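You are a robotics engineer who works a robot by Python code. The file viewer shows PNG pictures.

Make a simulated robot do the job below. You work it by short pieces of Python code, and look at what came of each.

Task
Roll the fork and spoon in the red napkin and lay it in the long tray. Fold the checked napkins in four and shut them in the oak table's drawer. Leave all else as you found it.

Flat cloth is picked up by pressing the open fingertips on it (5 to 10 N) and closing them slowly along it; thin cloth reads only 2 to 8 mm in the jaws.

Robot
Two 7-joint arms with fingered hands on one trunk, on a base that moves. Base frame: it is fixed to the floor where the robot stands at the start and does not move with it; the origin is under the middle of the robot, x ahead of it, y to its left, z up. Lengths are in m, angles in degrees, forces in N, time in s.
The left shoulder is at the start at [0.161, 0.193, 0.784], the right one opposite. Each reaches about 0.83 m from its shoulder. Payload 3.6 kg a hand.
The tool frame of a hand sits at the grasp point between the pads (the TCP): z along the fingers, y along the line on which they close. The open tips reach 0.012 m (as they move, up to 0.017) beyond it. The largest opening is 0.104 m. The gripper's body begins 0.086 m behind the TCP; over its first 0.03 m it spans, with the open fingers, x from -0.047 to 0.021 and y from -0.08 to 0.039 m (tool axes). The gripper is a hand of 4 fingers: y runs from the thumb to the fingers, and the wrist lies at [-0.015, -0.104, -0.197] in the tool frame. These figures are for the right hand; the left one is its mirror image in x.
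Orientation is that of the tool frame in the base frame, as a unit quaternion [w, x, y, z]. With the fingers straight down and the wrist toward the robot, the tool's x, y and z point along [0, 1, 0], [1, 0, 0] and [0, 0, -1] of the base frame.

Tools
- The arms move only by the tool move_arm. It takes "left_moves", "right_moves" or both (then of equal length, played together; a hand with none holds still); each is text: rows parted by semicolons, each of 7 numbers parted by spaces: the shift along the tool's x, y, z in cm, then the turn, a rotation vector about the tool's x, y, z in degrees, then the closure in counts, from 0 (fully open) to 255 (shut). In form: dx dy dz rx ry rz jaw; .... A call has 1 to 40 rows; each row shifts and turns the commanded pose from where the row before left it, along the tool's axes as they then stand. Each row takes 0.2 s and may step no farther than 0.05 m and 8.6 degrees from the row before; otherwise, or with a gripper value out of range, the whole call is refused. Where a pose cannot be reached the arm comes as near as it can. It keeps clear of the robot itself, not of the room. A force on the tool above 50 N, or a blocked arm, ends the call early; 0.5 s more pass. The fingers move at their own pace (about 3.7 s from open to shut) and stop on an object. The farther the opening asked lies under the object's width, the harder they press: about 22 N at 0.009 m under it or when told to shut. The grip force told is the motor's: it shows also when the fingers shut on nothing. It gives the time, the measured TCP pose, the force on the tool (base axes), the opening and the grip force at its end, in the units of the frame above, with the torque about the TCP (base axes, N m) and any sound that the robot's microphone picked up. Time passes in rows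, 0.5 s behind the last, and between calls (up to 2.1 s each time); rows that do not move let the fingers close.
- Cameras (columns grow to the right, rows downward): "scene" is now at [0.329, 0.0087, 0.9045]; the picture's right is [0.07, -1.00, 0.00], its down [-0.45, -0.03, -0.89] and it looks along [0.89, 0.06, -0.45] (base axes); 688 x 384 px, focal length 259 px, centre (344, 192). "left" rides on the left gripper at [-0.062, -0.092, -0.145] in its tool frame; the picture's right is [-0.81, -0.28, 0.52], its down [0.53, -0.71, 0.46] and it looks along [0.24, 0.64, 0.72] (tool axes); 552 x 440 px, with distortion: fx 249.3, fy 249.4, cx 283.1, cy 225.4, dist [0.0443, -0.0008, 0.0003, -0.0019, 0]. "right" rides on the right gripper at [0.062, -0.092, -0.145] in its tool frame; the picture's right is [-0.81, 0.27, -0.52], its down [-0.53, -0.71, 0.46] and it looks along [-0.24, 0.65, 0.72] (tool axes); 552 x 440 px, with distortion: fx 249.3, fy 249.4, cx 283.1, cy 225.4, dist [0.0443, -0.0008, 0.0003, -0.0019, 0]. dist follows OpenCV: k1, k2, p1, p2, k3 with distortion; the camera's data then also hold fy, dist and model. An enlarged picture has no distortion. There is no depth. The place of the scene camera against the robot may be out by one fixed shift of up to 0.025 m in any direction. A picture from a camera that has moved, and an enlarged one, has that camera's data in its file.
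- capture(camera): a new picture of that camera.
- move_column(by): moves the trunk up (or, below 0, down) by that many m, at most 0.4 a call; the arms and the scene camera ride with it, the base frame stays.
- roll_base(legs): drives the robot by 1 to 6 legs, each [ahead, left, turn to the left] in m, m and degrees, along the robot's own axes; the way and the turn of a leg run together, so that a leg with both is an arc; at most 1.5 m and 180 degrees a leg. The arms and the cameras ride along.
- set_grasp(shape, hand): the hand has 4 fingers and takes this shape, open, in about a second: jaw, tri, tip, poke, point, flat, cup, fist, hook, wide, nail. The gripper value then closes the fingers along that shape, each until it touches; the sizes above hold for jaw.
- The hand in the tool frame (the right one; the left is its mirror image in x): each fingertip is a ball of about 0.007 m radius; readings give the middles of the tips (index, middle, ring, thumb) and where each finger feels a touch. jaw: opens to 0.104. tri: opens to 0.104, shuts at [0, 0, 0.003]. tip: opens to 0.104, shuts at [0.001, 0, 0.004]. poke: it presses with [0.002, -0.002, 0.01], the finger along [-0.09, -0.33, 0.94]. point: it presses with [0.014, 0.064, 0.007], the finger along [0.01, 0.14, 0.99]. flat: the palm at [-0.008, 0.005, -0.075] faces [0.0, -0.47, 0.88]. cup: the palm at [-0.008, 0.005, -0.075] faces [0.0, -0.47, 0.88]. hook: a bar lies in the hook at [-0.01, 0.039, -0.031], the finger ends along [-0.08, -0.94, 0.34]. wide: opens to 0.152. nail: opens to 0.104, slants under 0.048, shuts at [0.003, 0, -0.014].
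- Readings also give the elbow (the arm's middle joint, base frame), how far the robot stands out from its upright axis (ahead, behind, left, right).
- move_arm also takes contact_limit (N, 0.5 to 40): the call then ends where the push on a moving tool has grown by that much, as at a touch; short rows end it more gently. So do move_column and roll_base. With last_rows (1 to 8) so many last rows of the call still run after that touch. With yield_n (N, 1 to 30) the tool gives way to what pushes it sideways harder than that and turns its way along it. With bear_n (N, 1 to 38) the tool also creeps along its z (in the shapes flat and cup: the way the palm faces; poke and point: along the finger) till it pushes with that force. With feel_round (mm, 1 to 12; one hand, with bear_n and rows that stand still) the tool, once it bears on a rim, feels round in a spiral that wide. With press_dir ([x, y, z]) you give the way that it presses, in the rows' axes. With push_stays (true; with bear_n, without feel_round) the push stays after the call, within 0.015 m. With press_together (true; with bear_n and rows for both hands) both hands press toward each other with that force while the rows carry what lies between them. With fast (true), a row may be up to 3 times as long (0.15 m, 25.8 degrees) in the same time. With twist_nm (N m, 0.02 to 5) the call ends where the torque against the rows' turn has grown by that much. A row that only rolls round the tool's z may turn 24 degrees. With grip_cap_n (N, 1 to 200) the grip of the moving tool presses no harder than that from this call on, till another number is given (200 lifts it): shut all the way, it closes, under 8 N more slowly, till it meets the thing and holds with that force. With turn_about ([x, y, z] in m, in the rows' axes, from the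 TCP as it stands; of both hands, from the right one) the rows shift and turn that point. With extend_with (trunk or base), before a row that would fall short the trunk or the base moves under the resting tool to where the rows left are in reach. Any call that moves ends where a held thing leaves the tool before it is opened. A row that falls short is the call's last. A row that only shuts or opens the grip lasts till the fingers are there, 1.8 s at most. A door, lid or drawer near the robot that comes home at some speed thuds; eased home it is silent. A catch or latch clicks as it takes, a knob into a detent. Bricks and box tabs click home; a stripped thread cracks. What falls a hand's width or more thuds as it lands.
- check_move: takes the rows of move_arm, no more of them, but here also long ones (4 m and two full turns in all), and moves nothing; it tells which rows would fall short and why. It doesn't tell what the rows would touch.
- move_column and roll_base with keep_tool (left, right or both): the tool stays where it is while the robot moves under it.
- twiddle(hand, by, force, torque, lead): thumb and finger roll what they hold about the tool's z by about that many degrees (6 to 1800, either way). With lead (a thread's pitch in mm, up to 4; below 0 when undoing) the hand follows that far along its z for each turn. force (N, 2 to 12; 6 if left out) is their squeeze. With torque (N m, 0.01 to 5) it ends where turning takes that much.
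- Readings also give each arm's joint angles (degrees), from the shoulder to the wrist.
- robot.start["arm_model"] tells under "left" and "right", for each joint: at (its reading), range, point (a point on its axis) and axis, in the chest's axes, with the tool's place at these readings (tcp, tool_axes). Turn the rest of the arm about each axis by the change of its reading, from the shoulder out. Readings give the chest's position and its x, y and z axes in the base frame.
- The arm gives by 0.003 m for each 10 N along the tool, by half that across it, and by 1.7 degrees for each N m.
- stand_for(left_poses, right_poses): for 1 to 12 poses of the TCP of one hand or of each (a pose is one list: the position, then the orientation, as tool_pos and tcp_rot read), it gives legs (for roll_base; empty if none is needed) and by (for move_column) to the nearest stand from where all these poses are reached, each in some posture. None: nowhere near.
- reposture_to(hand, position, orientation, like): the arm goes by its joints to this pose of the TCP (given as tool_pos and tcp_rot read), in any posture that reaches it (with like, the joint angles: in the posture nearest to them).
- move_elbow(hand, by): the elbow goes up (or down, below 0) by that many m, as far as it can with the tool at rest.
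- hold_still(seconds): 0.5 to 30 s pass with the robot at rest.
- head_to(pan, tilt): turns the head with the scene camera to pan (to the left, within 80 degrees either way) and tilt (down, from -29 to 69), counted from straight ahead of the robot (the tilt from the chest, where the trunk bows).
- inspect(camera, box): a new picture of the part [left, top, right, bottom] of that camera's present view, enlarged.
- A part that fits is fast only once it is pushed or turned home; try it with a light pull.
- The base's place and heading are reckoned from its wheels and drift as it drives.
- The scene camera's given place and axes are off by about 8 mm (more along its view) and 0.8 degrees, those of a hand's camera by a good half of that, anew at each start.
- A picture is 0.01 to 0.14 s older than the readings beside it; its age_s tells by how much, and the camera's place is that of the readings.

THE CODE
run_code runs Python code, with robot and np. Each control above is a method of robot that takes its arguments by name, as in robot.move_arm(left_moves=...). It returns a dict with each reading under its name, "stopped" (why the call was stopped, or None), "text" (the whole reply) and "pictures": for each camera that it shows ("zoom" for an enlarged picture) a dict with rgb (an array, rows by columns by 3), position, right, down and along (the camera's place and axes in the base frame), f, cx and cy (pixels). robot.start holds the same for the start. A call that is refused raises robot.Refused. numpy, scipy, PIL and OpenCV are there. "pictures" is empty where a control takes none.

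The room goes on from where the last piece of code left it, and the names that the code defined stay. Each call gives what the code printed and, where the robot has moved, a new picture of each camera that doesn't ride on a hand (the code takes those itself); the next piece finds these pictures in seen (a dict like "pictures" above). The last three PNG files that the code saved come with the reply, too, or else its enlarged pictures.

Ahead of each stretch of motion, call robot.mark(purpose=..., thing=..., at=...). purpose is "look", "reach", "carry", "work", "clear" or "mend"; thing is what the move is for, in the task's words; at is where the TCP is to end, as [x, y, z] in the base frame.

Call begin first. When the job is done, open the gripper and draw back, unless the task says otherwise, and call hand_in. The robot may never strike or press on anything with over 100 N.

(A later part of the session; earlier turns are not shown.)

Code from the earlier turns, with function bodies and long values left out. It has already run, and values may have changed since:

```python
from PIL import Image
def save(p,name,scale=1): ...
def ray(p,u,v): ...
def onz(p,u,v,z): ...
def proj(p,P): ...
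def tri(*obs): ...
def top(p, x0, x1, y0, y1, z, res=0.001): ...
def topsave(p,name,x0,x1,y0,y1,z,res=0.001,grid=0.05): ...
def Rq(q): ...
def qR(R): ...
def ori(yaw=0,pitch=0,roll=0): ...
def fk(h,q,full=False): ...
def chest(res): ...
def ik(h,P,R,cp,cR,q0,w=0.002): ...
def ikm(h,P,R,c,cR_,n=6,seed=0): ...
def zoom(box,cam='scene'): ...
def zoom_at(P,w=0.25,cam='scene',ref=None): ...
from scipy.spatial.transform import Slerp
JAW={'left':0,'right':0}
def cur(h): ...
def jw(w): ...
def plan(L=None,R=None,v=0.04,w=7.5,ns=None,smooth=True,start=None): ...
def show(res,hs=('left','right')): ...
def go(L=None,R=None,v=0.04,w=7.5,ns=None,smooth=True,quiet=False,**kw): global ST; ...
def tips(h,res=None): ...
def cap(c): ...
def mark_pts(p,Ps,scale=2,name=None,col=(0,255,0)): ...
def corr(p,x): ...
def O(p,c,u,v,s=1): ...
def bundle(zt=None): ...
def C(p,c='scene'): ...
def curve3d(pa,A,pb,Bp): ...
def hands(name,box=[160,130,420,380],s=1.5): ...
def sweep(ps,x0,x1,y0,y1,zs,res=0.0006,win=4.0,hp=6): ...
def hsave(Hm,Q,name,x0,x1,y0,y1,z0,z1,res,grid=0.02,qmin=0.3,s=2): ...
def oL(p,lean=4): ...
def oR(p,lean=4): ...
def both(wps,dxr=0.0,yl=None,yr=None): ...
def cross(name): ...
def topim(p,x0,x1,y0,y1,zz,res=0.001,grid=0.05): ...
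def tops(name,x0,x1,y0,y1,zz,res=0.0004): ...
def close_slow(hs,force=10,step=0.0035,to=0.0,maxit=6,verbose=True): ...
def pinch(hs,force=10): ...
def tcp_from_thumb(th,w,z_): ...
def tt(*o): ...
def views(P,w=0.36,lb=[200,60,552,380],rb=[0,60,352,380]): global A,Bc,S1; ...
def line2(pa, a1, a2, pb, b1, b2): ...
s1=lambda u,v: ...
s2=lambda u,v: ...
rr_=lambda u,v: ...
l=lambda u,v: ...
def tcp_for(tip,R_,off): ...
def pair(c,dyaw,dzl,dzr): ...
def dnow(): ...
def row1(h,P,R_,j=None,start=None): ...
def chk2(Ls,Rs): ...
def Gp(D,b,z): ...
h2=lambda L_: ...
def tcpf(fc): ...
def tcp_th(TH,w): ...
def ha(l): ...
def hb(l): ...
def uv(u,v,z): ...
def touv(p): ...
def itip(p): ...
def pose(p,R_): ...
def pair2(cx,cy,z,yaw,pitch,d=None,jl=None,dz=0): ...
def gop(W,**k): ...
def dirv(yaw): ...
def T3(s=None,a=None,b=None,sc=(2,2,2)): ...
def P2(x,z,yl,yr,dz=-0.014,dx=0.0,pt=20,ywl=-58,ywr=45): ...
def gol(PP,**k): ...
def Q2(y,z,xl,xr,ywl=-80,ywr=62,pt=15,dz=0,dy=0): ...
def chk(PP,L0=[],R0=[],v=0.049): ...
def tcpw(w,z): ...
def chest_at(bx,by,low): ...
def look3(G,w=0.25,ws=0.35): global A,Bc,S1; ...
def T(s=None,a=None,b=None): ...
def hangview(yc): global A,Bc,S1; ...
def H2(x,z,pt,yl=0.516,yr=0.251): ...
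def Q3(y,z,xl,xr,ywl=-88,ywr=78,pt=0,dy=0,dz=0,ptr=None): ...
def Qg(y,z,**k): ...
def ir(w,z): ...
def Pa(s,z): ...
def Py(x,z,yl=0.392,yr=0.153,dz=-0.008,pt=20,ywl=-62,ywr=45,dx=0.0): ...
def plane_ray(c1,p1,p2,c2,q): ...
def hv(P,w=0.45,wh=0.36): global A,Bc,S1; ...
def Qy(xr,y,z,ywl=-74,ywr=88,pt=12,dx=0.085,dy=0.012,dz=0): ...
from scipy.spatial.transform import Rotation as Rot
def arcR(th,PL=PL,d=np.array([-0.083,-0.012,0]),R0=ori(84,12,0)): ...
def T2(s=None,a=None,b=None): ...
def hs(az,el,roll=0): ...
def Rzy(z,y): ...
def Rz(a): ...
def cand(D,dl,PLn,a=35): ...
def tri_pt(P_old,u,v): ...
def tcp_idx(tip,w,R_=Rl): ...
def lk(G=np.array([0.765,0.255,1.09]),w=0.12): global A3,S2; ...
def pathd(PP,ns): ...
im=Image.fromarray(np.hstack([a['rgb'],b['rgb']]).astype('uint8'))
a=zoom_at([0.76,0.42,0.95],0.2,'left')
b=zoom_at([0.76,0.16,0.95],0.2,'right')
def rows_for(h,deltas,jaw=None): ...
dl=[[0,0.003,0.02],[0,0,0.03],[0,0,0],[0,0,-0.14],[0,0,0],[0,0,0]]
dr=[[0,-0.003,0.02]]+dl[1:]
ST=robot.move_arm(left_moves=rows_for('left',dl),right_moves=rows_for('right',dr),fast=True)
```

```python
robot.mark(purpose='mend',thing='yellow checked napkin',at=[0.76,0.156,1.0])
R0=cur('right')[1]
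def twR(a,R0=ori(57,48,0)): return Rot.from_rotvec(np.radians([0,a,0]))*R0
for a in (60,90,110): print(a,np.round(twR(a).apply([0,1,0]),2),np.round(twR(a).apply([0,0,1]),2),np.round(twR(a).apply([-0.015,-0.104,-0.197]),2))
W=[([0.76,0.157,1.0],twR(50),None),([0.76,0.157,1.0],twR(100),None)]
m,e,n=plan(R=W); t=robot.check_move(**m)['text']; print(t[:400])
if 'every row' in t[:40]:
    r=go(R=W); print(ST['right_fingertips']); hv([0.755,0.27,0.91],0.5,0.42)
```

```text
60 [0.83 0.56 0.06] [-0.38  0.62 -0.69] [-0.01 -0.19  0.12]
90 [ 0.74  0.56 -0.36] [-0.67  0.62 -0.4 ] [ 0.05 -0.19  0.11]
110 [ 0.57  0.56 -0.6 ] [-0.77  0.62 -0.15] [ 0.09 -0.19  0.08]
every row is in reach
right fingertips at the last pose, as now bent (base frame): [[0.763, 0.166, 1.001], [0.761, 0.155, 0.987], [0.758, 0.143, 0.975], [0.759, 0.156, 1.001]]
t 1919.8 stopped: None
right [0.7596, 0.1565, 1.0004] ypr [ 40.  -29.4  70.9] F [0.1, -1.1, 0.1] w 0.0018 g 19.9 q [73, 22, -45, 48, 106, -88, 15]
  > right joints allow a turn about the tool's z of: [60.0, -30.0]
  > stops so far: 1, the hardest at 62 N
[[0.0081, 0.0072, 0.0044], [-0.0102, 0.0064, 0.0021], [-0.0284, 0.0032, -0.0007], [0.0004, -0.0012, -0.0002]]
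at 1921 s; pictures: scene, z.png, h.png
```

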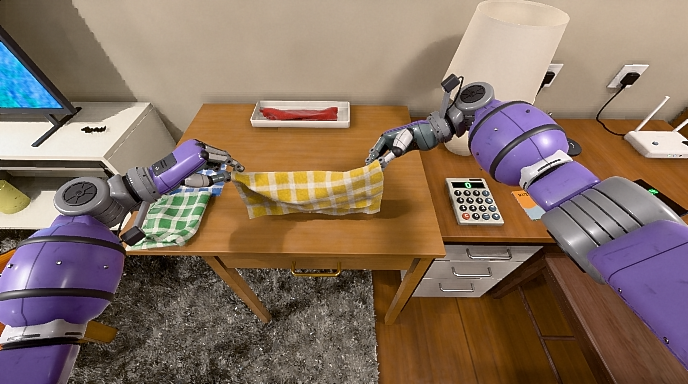

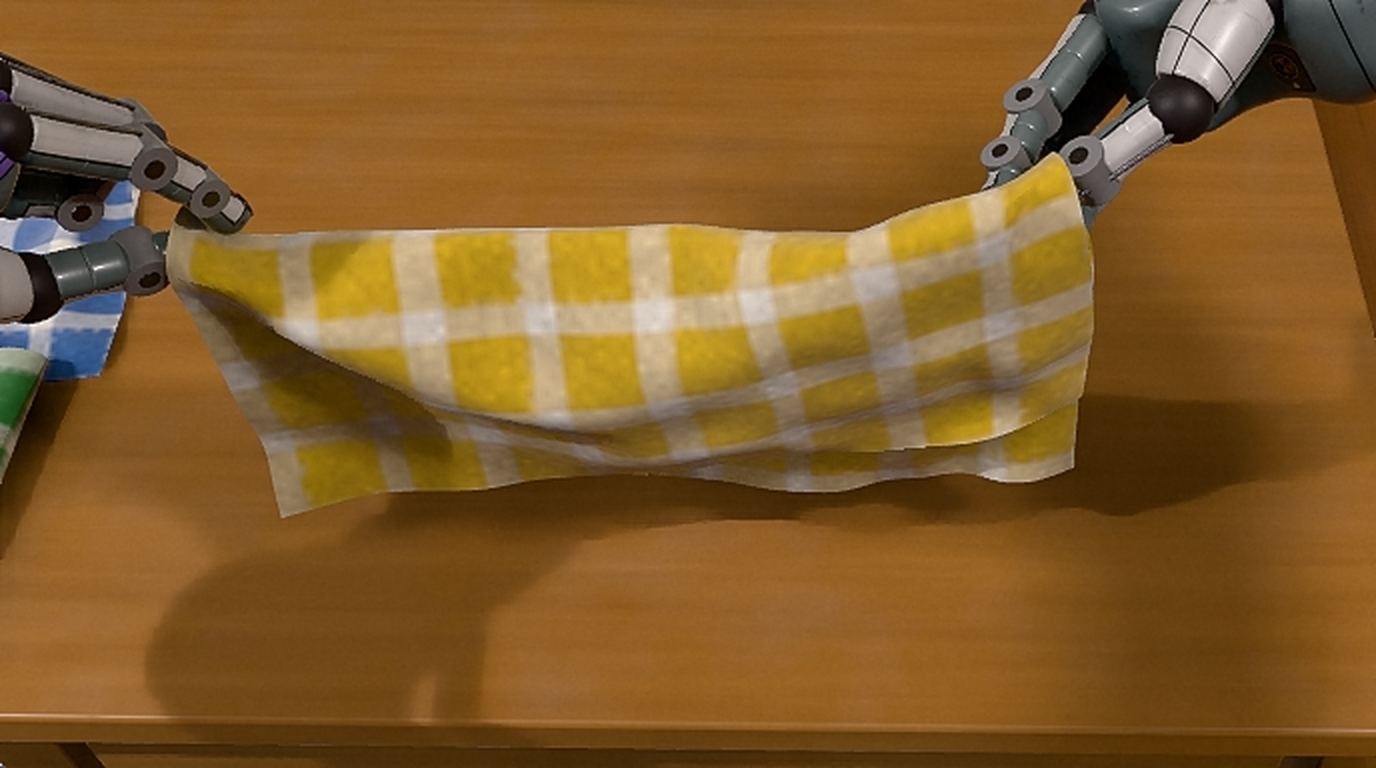

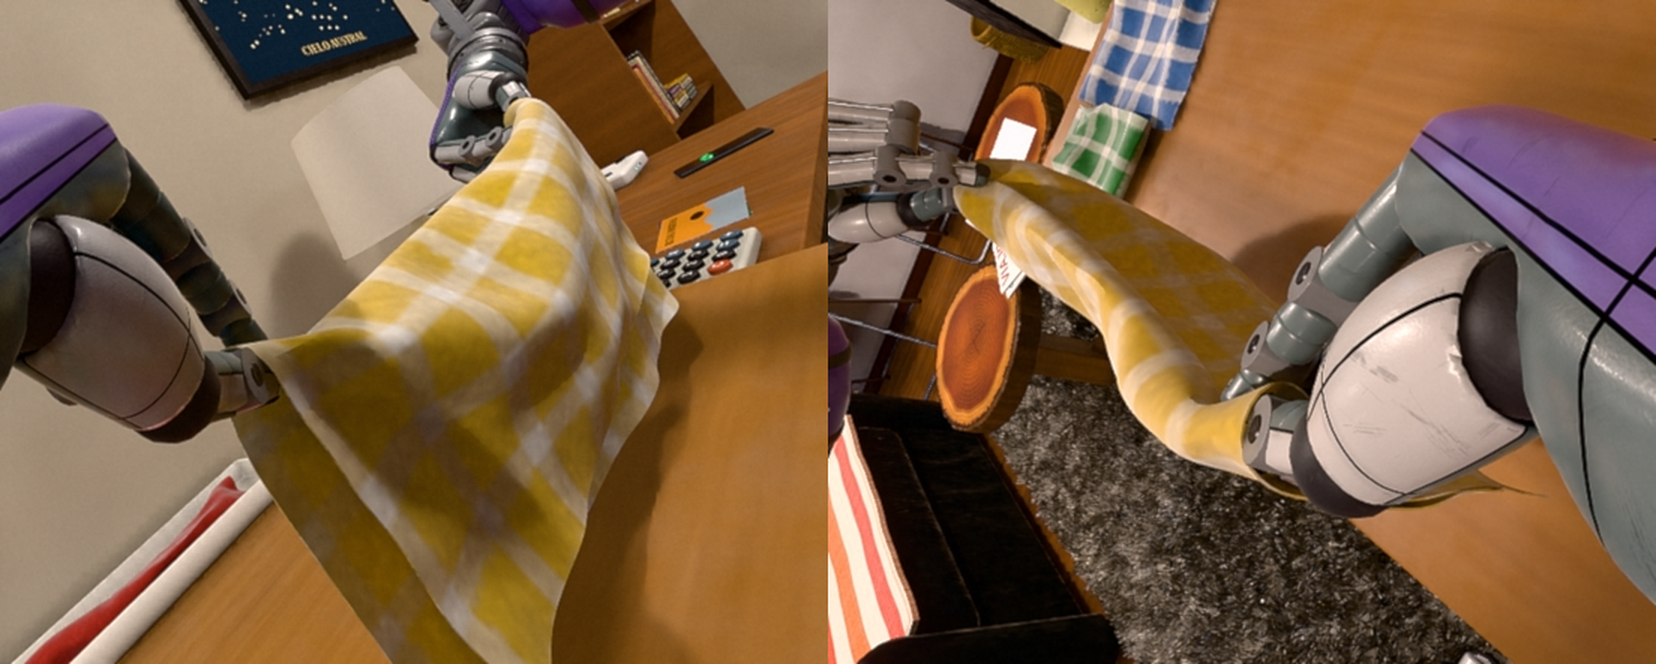

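```python
W=[([0.76,0.1575,0.995],twR(50),None),([0.76,0.157,0.99],twR(5),None)]
r=go(R=W); print(ST['right_fingertips']); hv([0.755,0.29,0.91],0.5,0.42)
```

```text
t 1926.0 stopped: None
right [0.7604, 0.1568, 0.9896] ypr [52.2 45.3  6.2] F [0.3, -1.1, -0.1] w 0.0006 g 19.9 q [35, 35, -26, 100, 99, -33, -55]
  > right joints allow a turn about the tool's z of: [10.0, -160.0]
  > stops so far: 1, the hardest at 62 N
[[0.0051, 0.0065, 0.0033], [-0.0102, 0.0064, 0.0021], [-0.0276, 0.0025, -0.0002], [-0.0011, -0.0014, 0.0001]]
at 1927 s; pictures: scene, z.png, h.png
```

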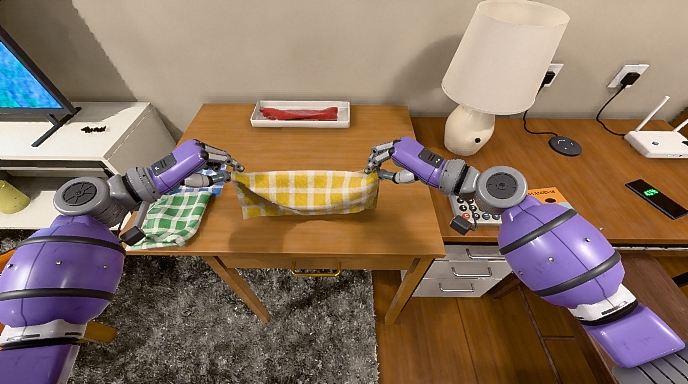

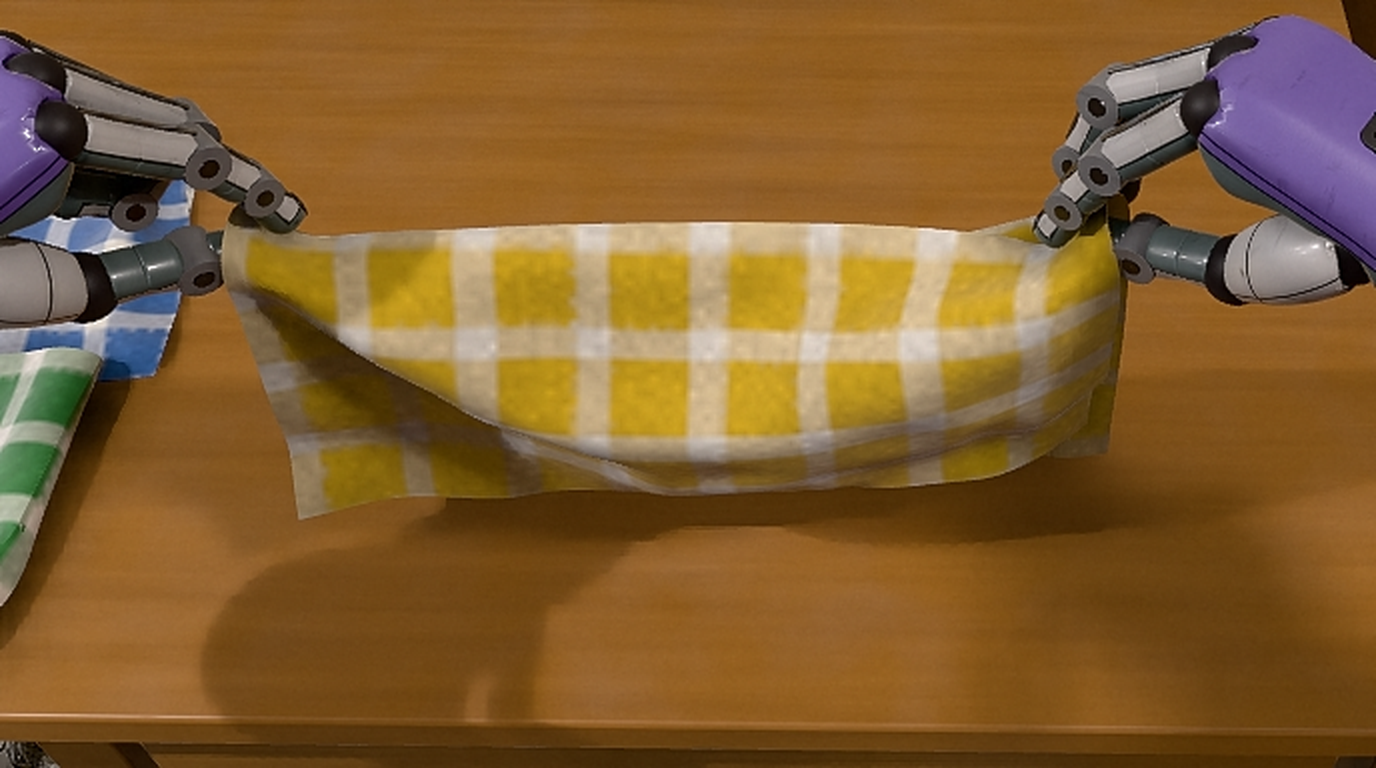

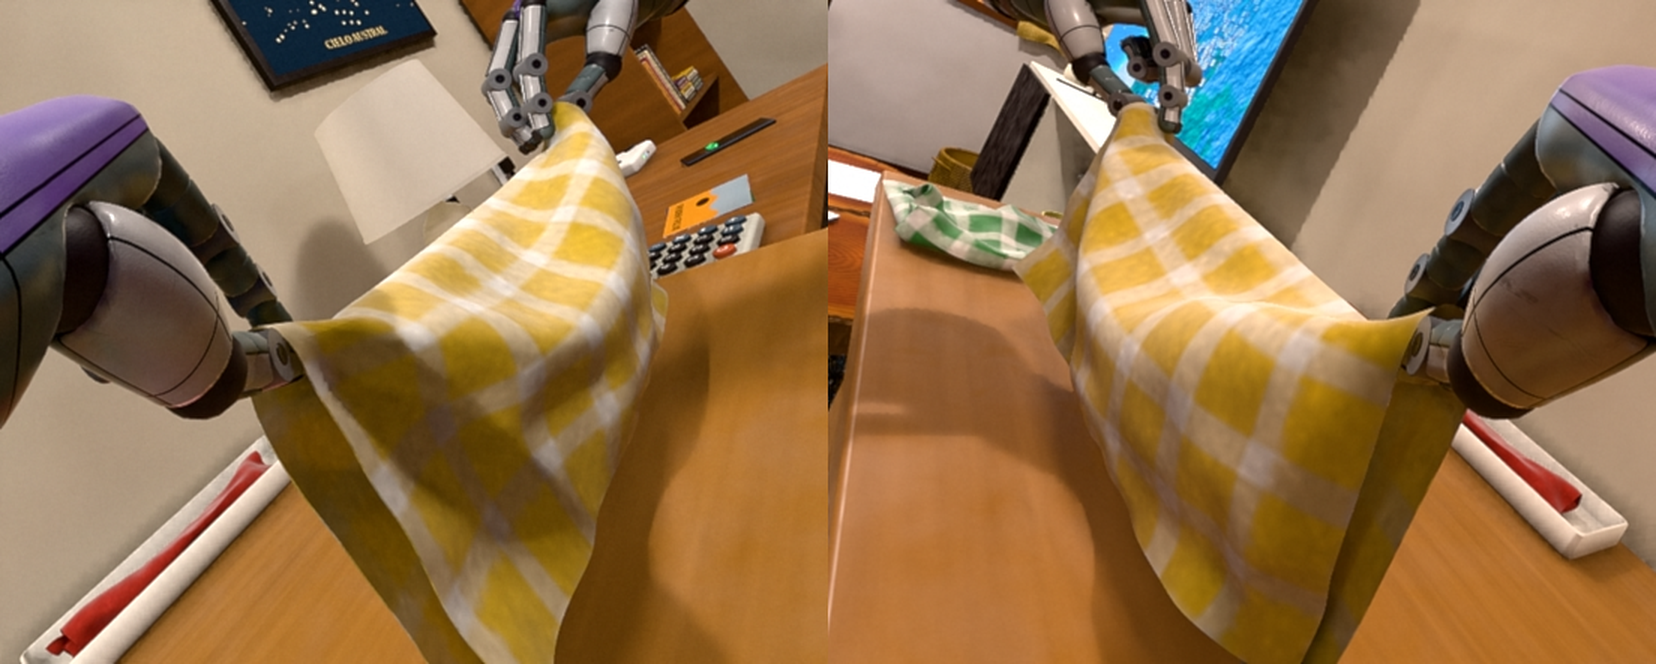

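```python
robot.mark(purpose='carry',thing='yellow checked napkin',at=[0.76,0.157,0.875])
SL=Slerp([0,1],Rot.concatenate([ori(-52,50,0),ori(0,10,-50)])); SR=Slerp([0,1],Rot.concatenate([ori(57,48,0),ori(0,10,55)]))
def HF(x,z,s,sl=None,yl=0.4305,yr=0.1575,dz=0): return (([x,yl,z+dz],SL(s if sl is None else sl),None),([x,yr,z],SR(s),None))
PP=[HF(0.67,0.975,0.03),HF(0.635,0.935,0.03),HF(0.64,0.90,0.03),HF(0.70,0.892,0.1),HF(0.755,0.878,0.25)]
print(chk(PP+[HF(0.81,0.855,0.6),HF(0.85,0.838,0.9)]))
r=gol(PP,ns=[4,3,2,4,4]); print(ST['left_fingertips'],ST['right_fingertips']); hv([0.72,0.295,0.83],0.48,0.42)
```

```text
every row is in reach
t 1931.2 stopped: None
left [0.7549, 0.4305, 0.8783] ypr [-32.2  44.3 -19.5] F [0.3, 0.5, 0.6] w 0.0041 g 20.5 q [26, 24, 6, 71, 108, -61, -79]
right [0.7551, 0.1574, 0.8775] ypr [36.3 43.5 20.3] F [0.1, -1.1, 0.0] w 0.0006 g 20.4 q [28, 24, -22, 83, 110, -34, -74]
  > left joints allow a turn about the tool's z of: [110.0, -30.0]
  > right joints allow a turn about the tool's z of: [10.0, -140.0]
  > stops so far: 1, the hardest at 62 N
[[-0.0023, 0.006, 0.003], [0.009, -0.003, -0.0579], [0.0245, -0.0041, -0.066], [-0.0011, -0.0074, 0.0023]] [[0.0051, 0.0065, 0.0033], [-0.0102, 0.0064, 0.0021], [-0.0276, 0.0025, -0.0002], [-0.0008, -0.001, 0.0005]]
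at 1932 s; pictures: scene, z.png, h.png
```

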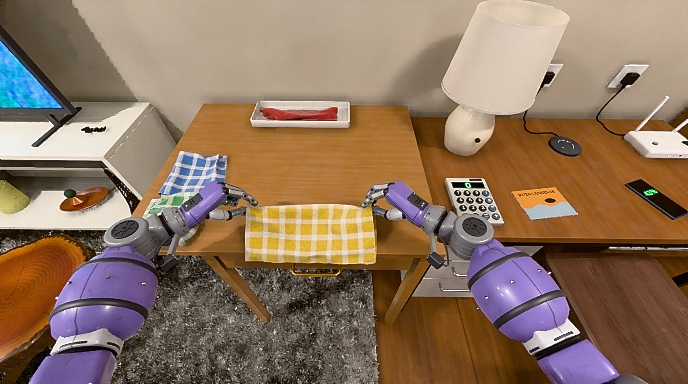

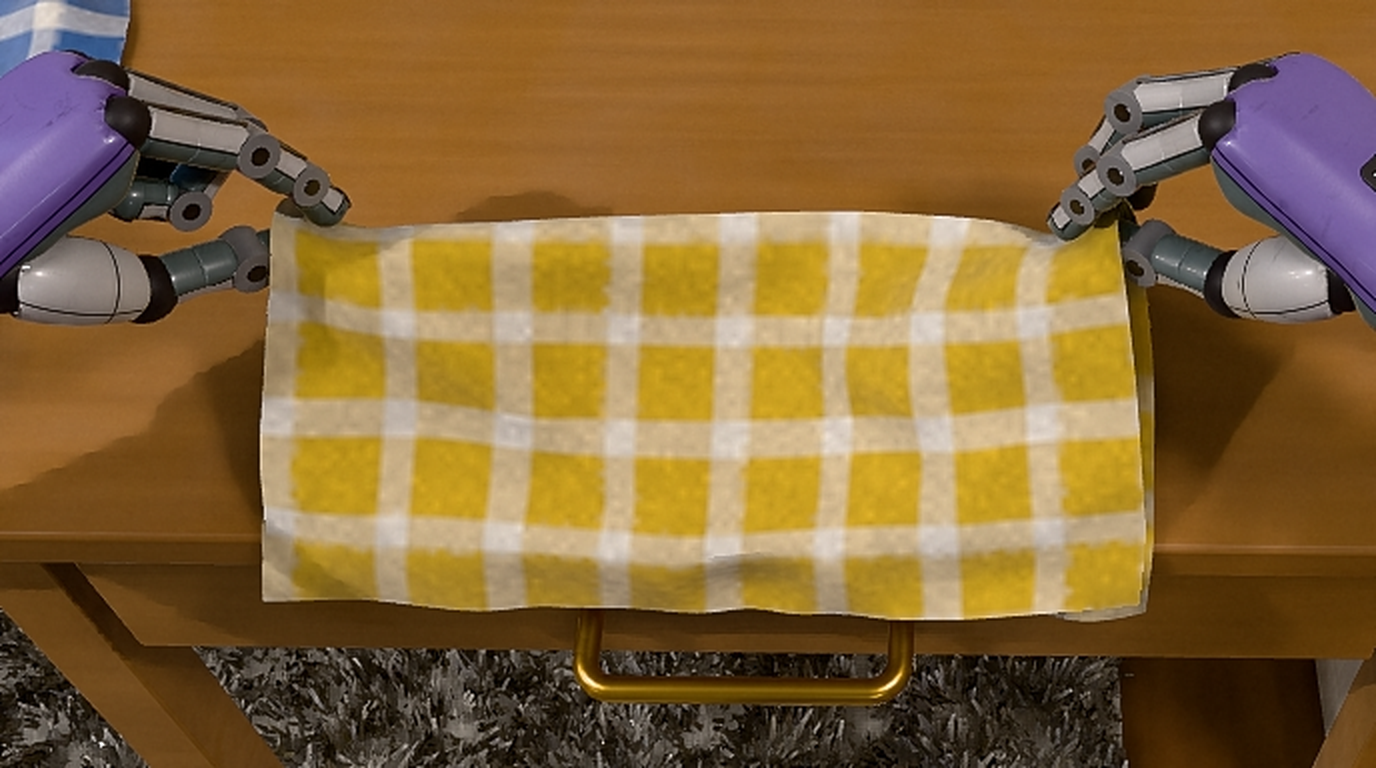

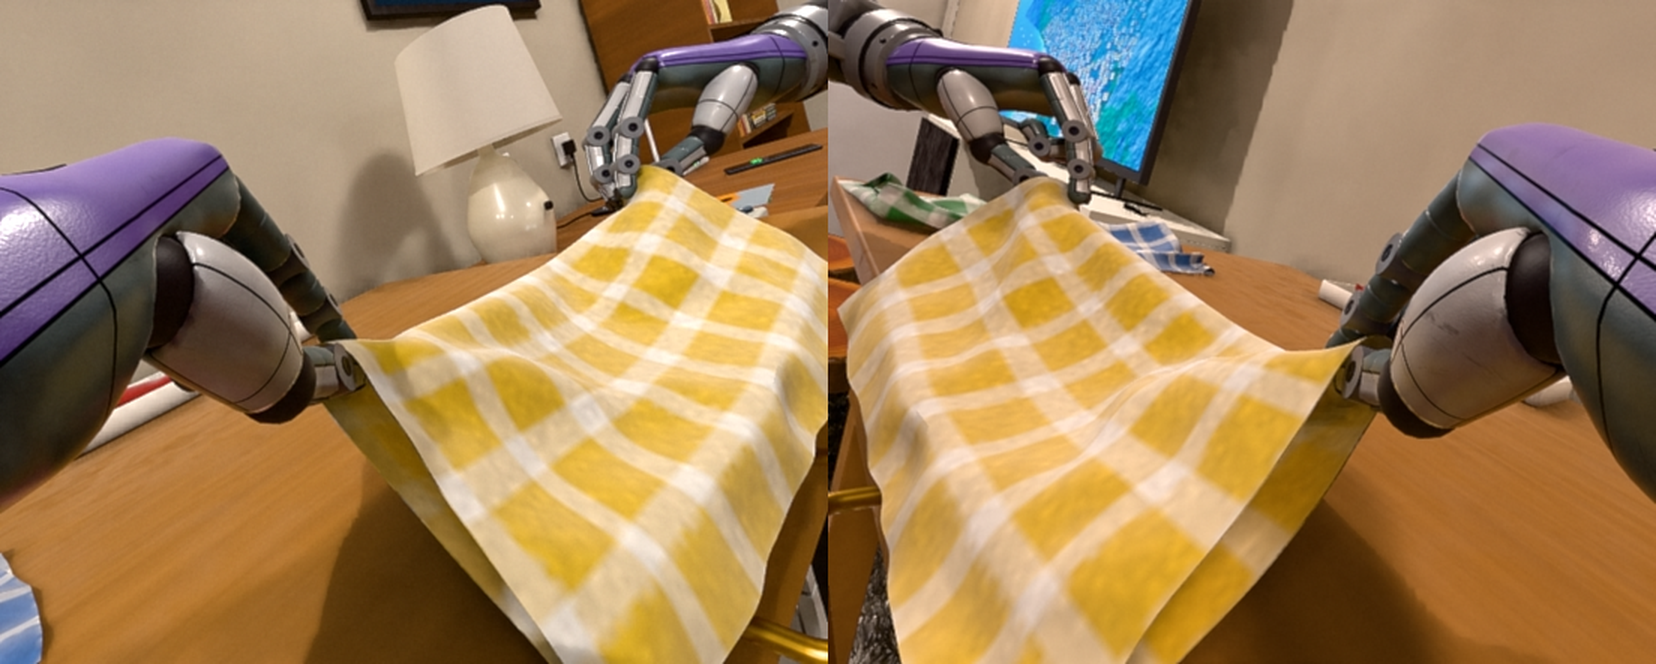

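```python
robot.mark(purpose='carry',thing='yellow checked napkin',at=[0.845,0.1575,0.838])
PP=[HF(0.805,0.858,0.5),HF(0.845,0.838,0.72,dz=-0.004)]
r=gol(PP,ns=[4,4]); print(ST['left_fingertips'],ST['right_fingertips']); print(tips('left'),tips('right')); hv([0.77,0.295,0.81],0.48,0.42)
```

```text
t 1934.5 stopped: None
left [0.8447, 0.4304, 0.8344] ypr [ -8.4  24.4 -42. ] F [0.3, 0.6, 0.4] w 0.0041 g 20.2 q [51, 20, -2, 33, 102, -57, -64]
right [0.8446, 0.1574, 0.8377] ypr [ 9.8 24.5 46.2] F [0.4, -1.4, 0.3] w 0.0001 g 19.6 q [46, 15, -25, 51, 112, -35, -54]
  > left joints allow a turn about the tool's z of: [0.0, -20.0]
  > right joints allow a turn about the tool's z of: [10.0, -20.0]
  > stops so far: 1, the hardest at 62 N
[[-0.0023, 0.006, 0.003], [0.009, -0.003, -0.0579], [0.0245, -0.0041, -0.066], [-0.0011, -0.0074, 0.0023]] [[0.0051, 0.0065, 0.0033], [-0.0102, 0.0064, 0.0021], [-0.0276, 0.0025, -0.0002], [0.0004, -0.001, 0.0006]]
[[0.8498 0.4259 0.8362]
 [0.8335 0.478  0.8669]
 [0.8367 0.4946 0.8625]
 [0.8381 0.429  0.8305]] [[0.8488 0.1641 0.8417]
 [0.8549 0.1536 0.8323]
 [0.8582 0.1402 0.8207]
 [0.8436 0.158  0.8372]]
at 1936 s; pictures: scene, z.png, h.png
```

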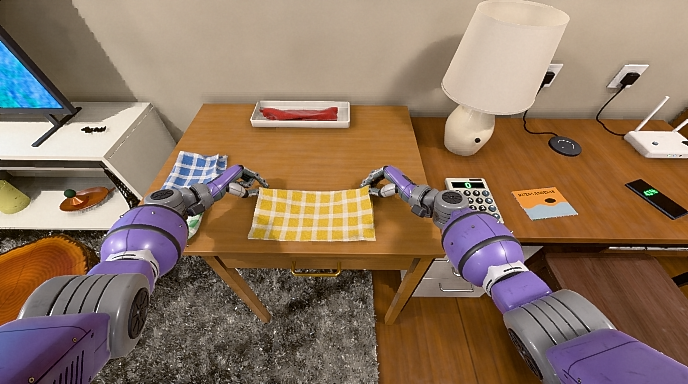

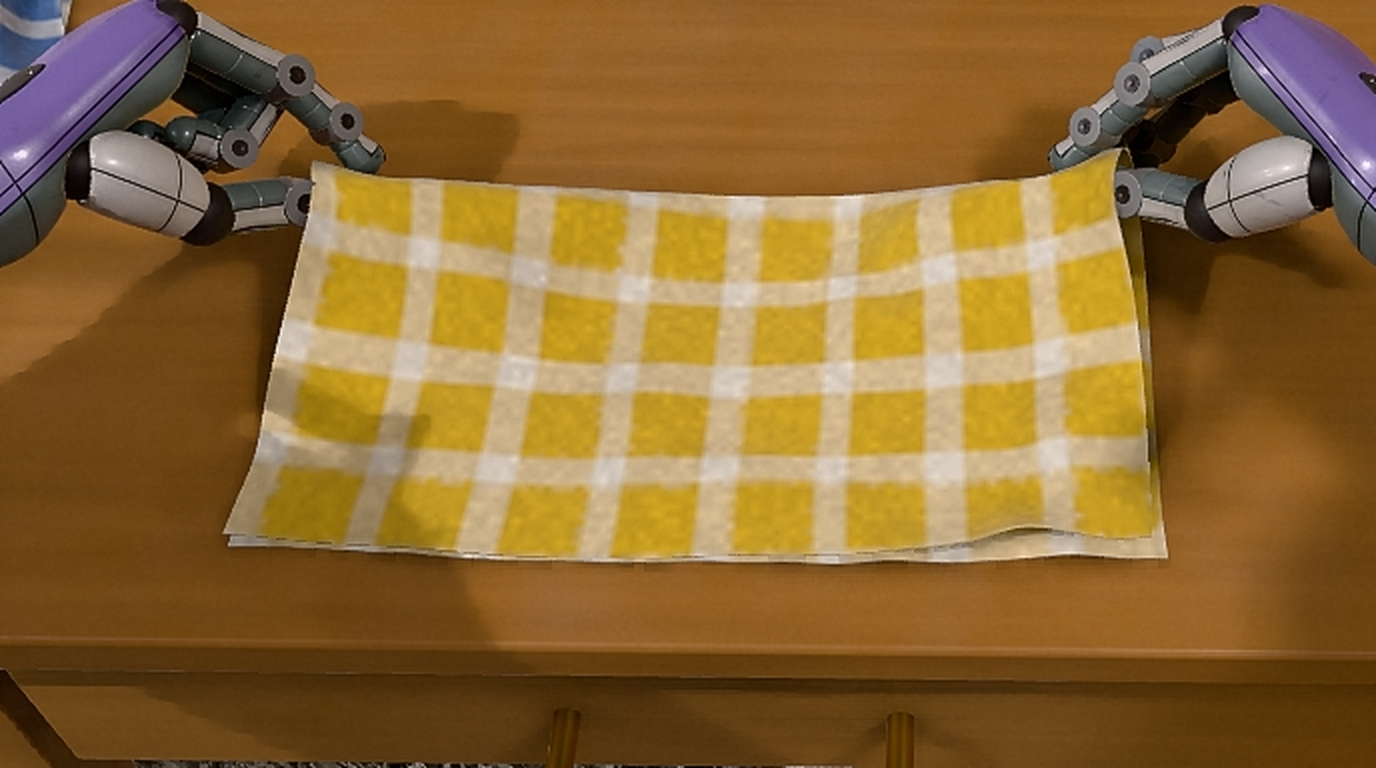

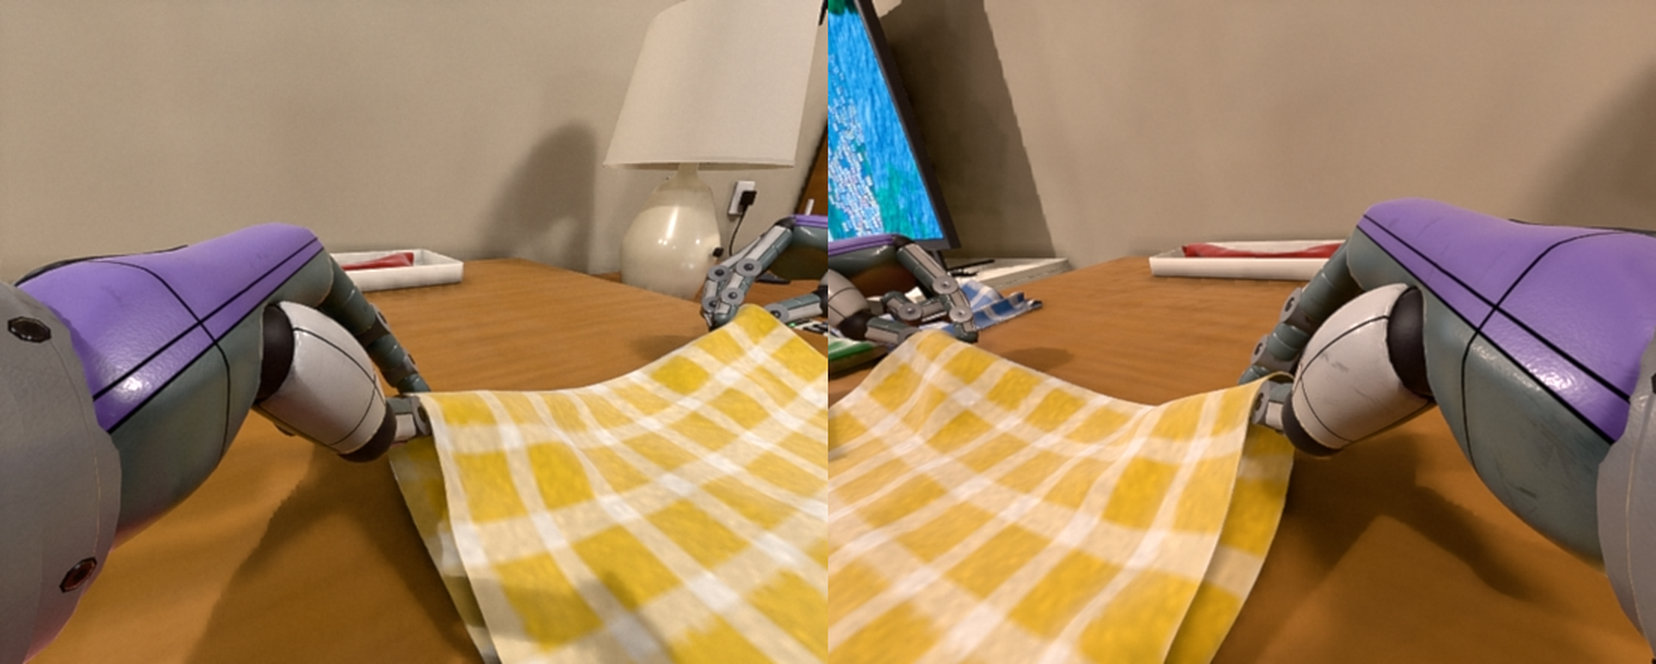

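```python
robot.mark(purpose='clear',thing='yellow checked napkin',at=[0.82,0.10,0.90])
r=gol([(([0.847,0.4315,0.824],SL(0.72),None),([0.847,0.1565,0.829],SR(0.72),None))],ns=[2],quiet=True)
r=go(L=[(None,None,jw(0.014))],R=[(None,None,jw(0.014))],ns=[1],quiet=True)
r=go(L=[([0.847,0.47,0.826],None,None),([0.81,0.49,0.90],None,None)],R=[([0.847,0.118,0.83],None,None),([0.81,0.095,0.90],None,None)],ns=[4,3])
p=zoom_at([0.77,0.295,0.80],0.48); save(p,'z.png',2); S1=C(p); topsave(S1,'t.png',0.64,0.92,0.08,0.52,0.803,0.0005)
```

```text
t 1938.6 stopped: None
left [0.8474, 0.4355, 0.824] ypr [ -8.4  24.5 -42.2] F [0.3, 1.0, 0.4] w 0.016 g 0.0 q [63, 19, 2, 8, 102, -61, -79]
right [0.8472, 0.1458, 0.829] ypr [ 9.6 24.5 45.6] F [0.5, -0.7, 0.7] w 0.0122 g 0.1 q [46, 15, -25, 47, 116, -36, -58]
  > left hand out of reach, approached as far as the arm can: row 1 (row 1: the arm is stretched; short by 0.006 m and 0.0 degrees)
  > left joints allow a turn about the tool's z of: [0.0, 0.0]
  > right joints allow a turn about the tool's z of: [10.0, -10.0]
  > stops so far: 1, the hardest at 62 N
at 1939 s; pictures: scene, z.png, t.png
```

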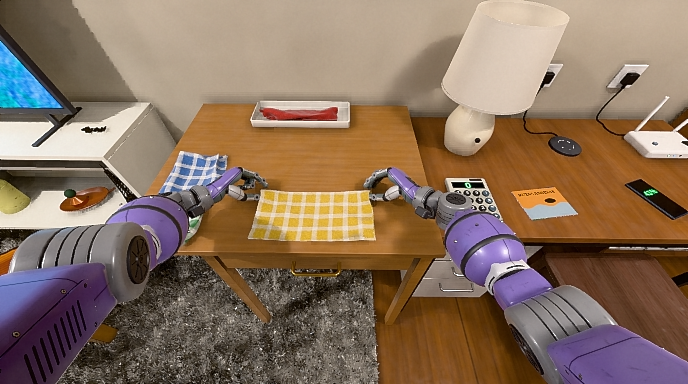

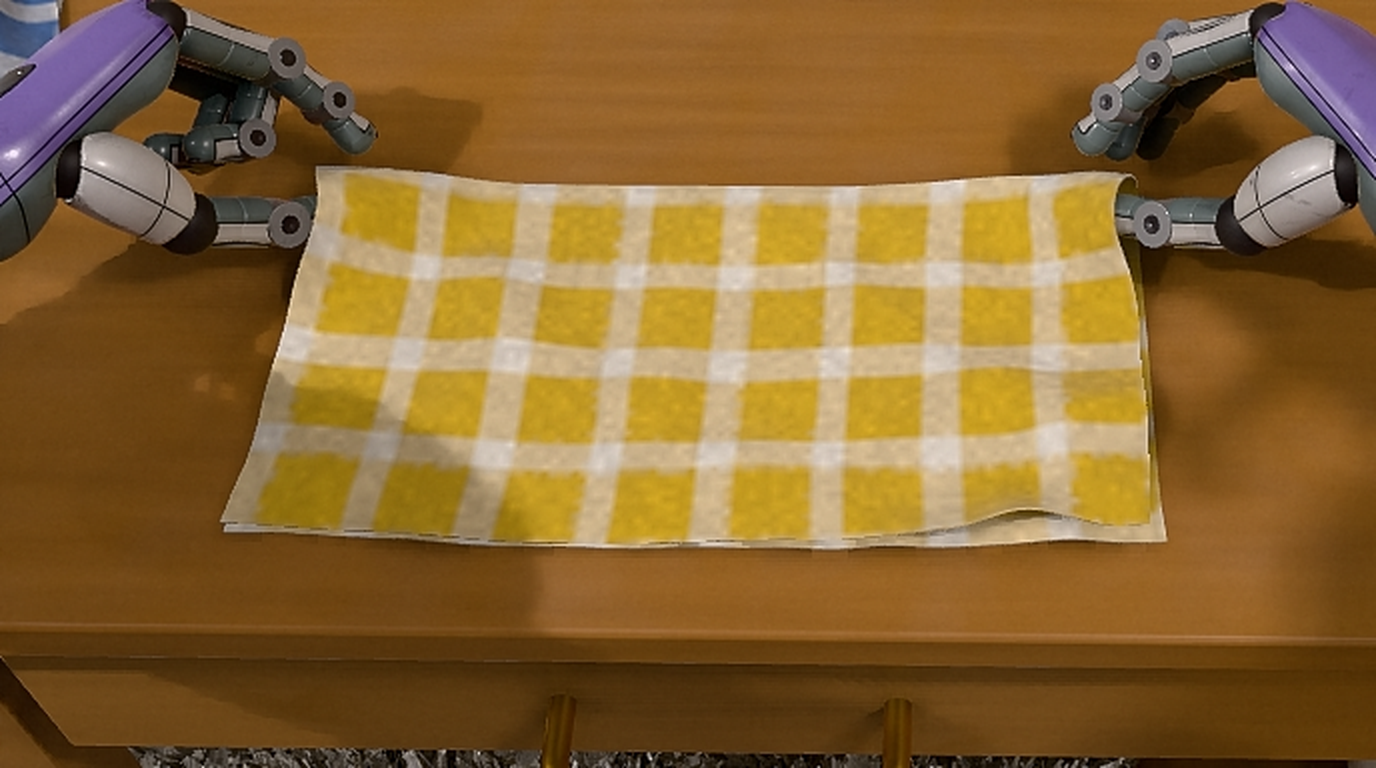

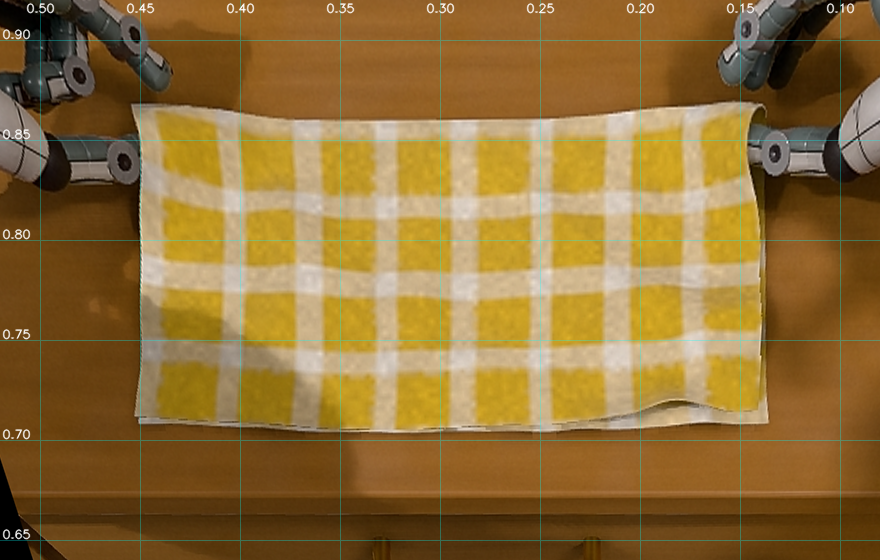

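```python
Lw=[([0.846,0.448,0.8245],SL(0.62),None),([0.843,0.475,0.828],SL(0.5),None),([0.79,0.49,0.90],SL(0.3),None)]
Rw=[([0.847,0.135,0.83],SR(0.7),None),([0.845,0.115,0.832],SR(0.6),None),([0.79,0.10,0.90],SR(0.35),None)]
r=gol(list(zip(Lw,Rw)),ns=[2,2,3])
p=zoom_at([0.77,0.295,0.80],0.48); S1=C(p); topsave(S1,'t.png',0.64,0.92,0.08,0.52,0.803,0.0005)
p=zoom_at([0.68,0.28,0.72],0.6); save(p,'z.png',2); S1=C(p)
```

```text
NOT MOVED left hand would fall short: row 1, 2, 3, 4 (row 1: the arm is stretched; short by 0.004 m and 2.0 degrees; another posture of the arm reaches the last pose; with extend_with the robot looks for a place from which the rows are in reach)
left fingertips at the last pose, as now bent (base frame): [[0.802, 0.483, 0.908], [0.777, 0.528, 0.928], [0.783, 0.546, 0.927], [0.782, 0.495, 0.888]]
right fingertips at the last pose, as now bent (base frame): [[0.796, 0.111, 0.908], [0.808, 0.1, 0.902], [0.819, 0.088, 0.899], [0.78, 0.096, 0.888]]
at 1939 s; pictures: scene, t.png, z.png
```

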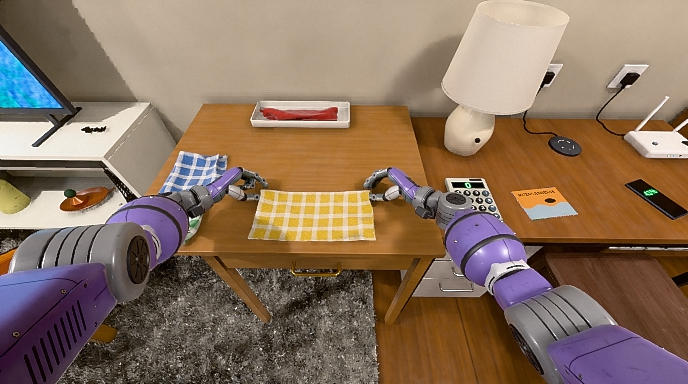

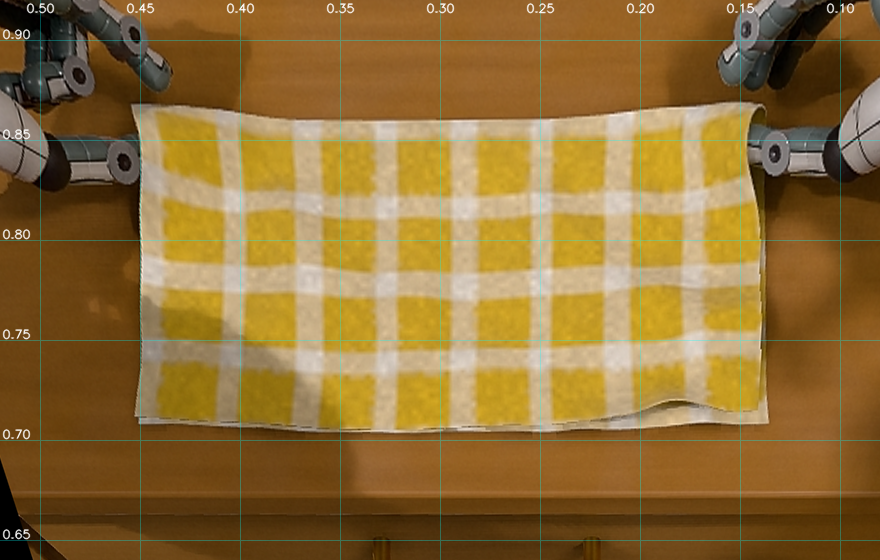

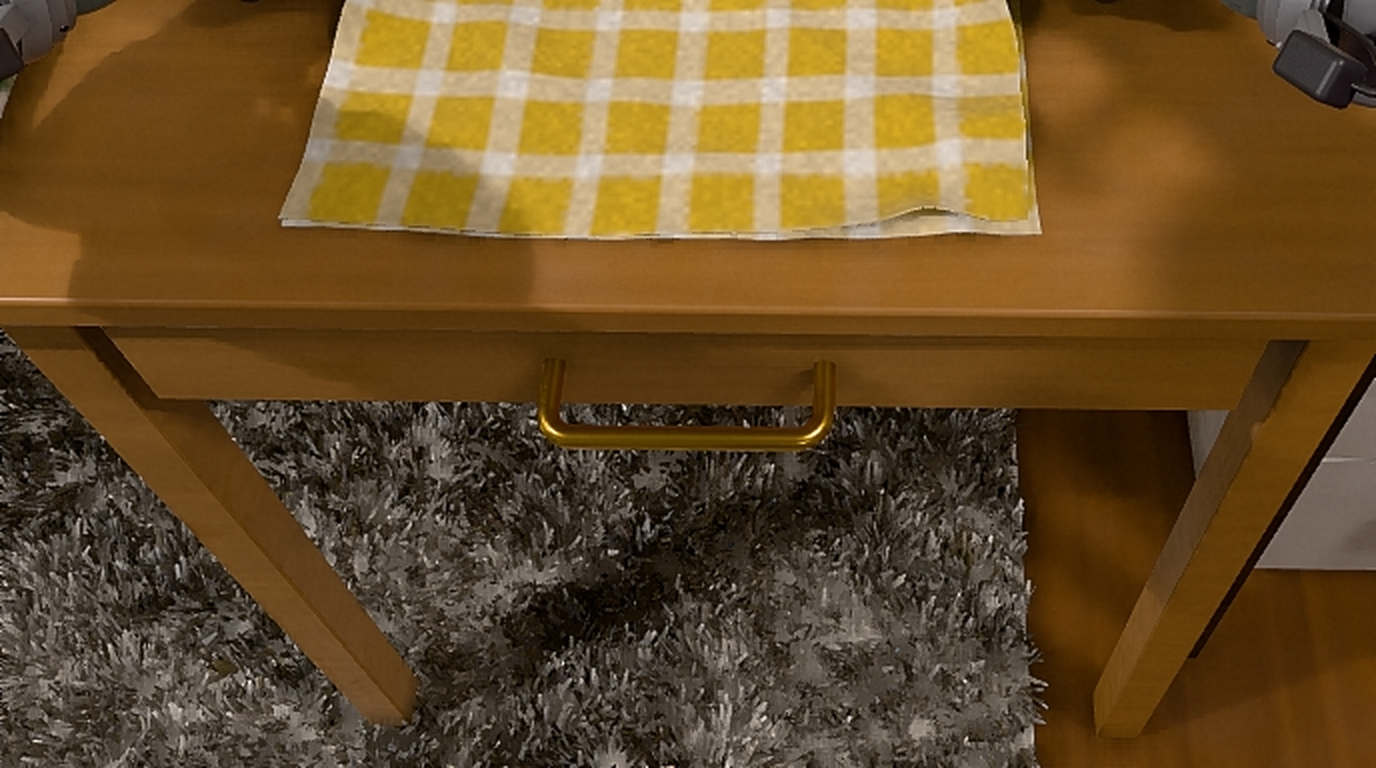

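```python
Rl0=cur('left')[1]
Lw=[([0.841,0.45,0.826],Rz(5)*Rl0,None),([0.832,0.474,0.83],Rz(8)*Rl0,None),([0.77,0.49,0.91],Rz(0)*Rl0,None)]
r=gol(list(zip(Lw,Rw)),ns=[2,2,3])
p=zoom_at([0.77,0.295,0.80],0.48); S1=C(p); topsave(S1,'t.png',0.64,0.92,0.08,0.52,0.803,0.0005)
```

```text
t 1940.8 stopped: None
left [0.7703, 0.491, 0.9111] ypr [ -8.6  24.  -42.1] F [0.3, 1.1, 0.3] w 0.016 g 0.0 q [30, 36, 1, 72, 105, -56, -40]
right [0.7903, 0.0993, 0.9004] ypr [28.7 40.3 27.7] F [0.3, -1.5, -0.1] w 0.012 g 0.0 q [33, 28, -20, 78, 113, -39, -65]
  > left joints allow a turn about the tool's z of: [40.0, -180.0]
  > right joints allow a turn about the tool's z of: [20.0, -120.0]
  > stops so far: 1, the hardest at 62 N
at 1941 s; pictures: scene, t.png
```

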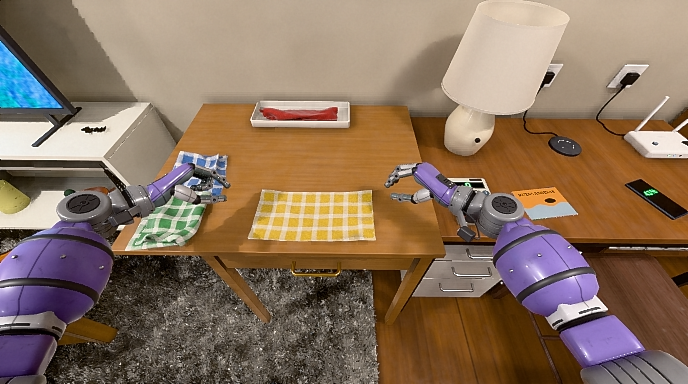

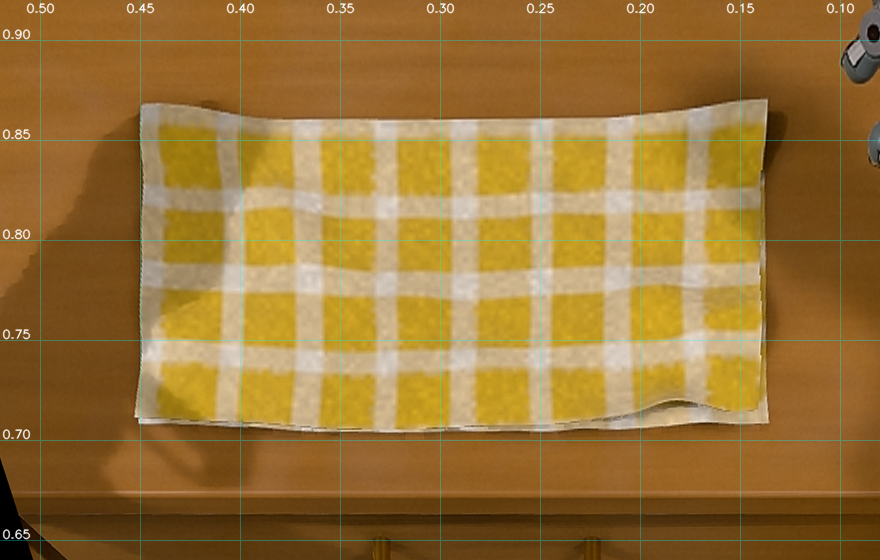

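```python
print([l for l in robot.start['text'].split('\n') if l.startswith(('trunk','robot','stands','chest','head'))])
print([l for l in ST['text'].split('\n') if l.startswith(('trunk','robot','stands','chest','head'))])
robot.mark(purpose='look',thing="oak table's drawer",at=[0.66,0.28,0.72])
ST=robot.head_to(pan=0,tilt=66)
p=cap('scene'); save(p,'s.png',2); S0=C(p); print(S0['position'])
p=zoom_at([0.66,0.28,0.72],0.24); save(p,'z.png',2); S2=C(p)
```

```text
['trunk travel left (down, up): [-0.017, 0.519]', 'robot x, y, heading: [-0.0021, -0.0019, -0.0]', 'stands out: [0.65, 0.29, 0.57, 0.43]', 'chest position: [0.1472, 0.0, 0.7985]', 'chest axes: [[0.6732, 0.0, -0.7394], [0.0, 1.0, 0.0], [0.7394, 0.0, 0.6732]]', 'head pan, tilt: [4.0, 26.7]']
['trunk travel left (down, up): [-0.492, 0.045]', 'robot x, y, heading: [0.2448, 0.2074, 0.4]', 'stands out: [0.59, 0.26, 0.51, 0.4]', 'chest position: [0.266, 0.2045, 1.274]', 'chest axes: [[0.9571, 0.0119, -0.2895], [-0.0124, 0.9999, 0.0], [0.2895, 0.0036, 0.9572]]', 'head pan, tilt: [0.0, 50.0]']
[0.3702 0.211  1.345 ]
at 1942 s; pictures: scene, s.png, z.png
```

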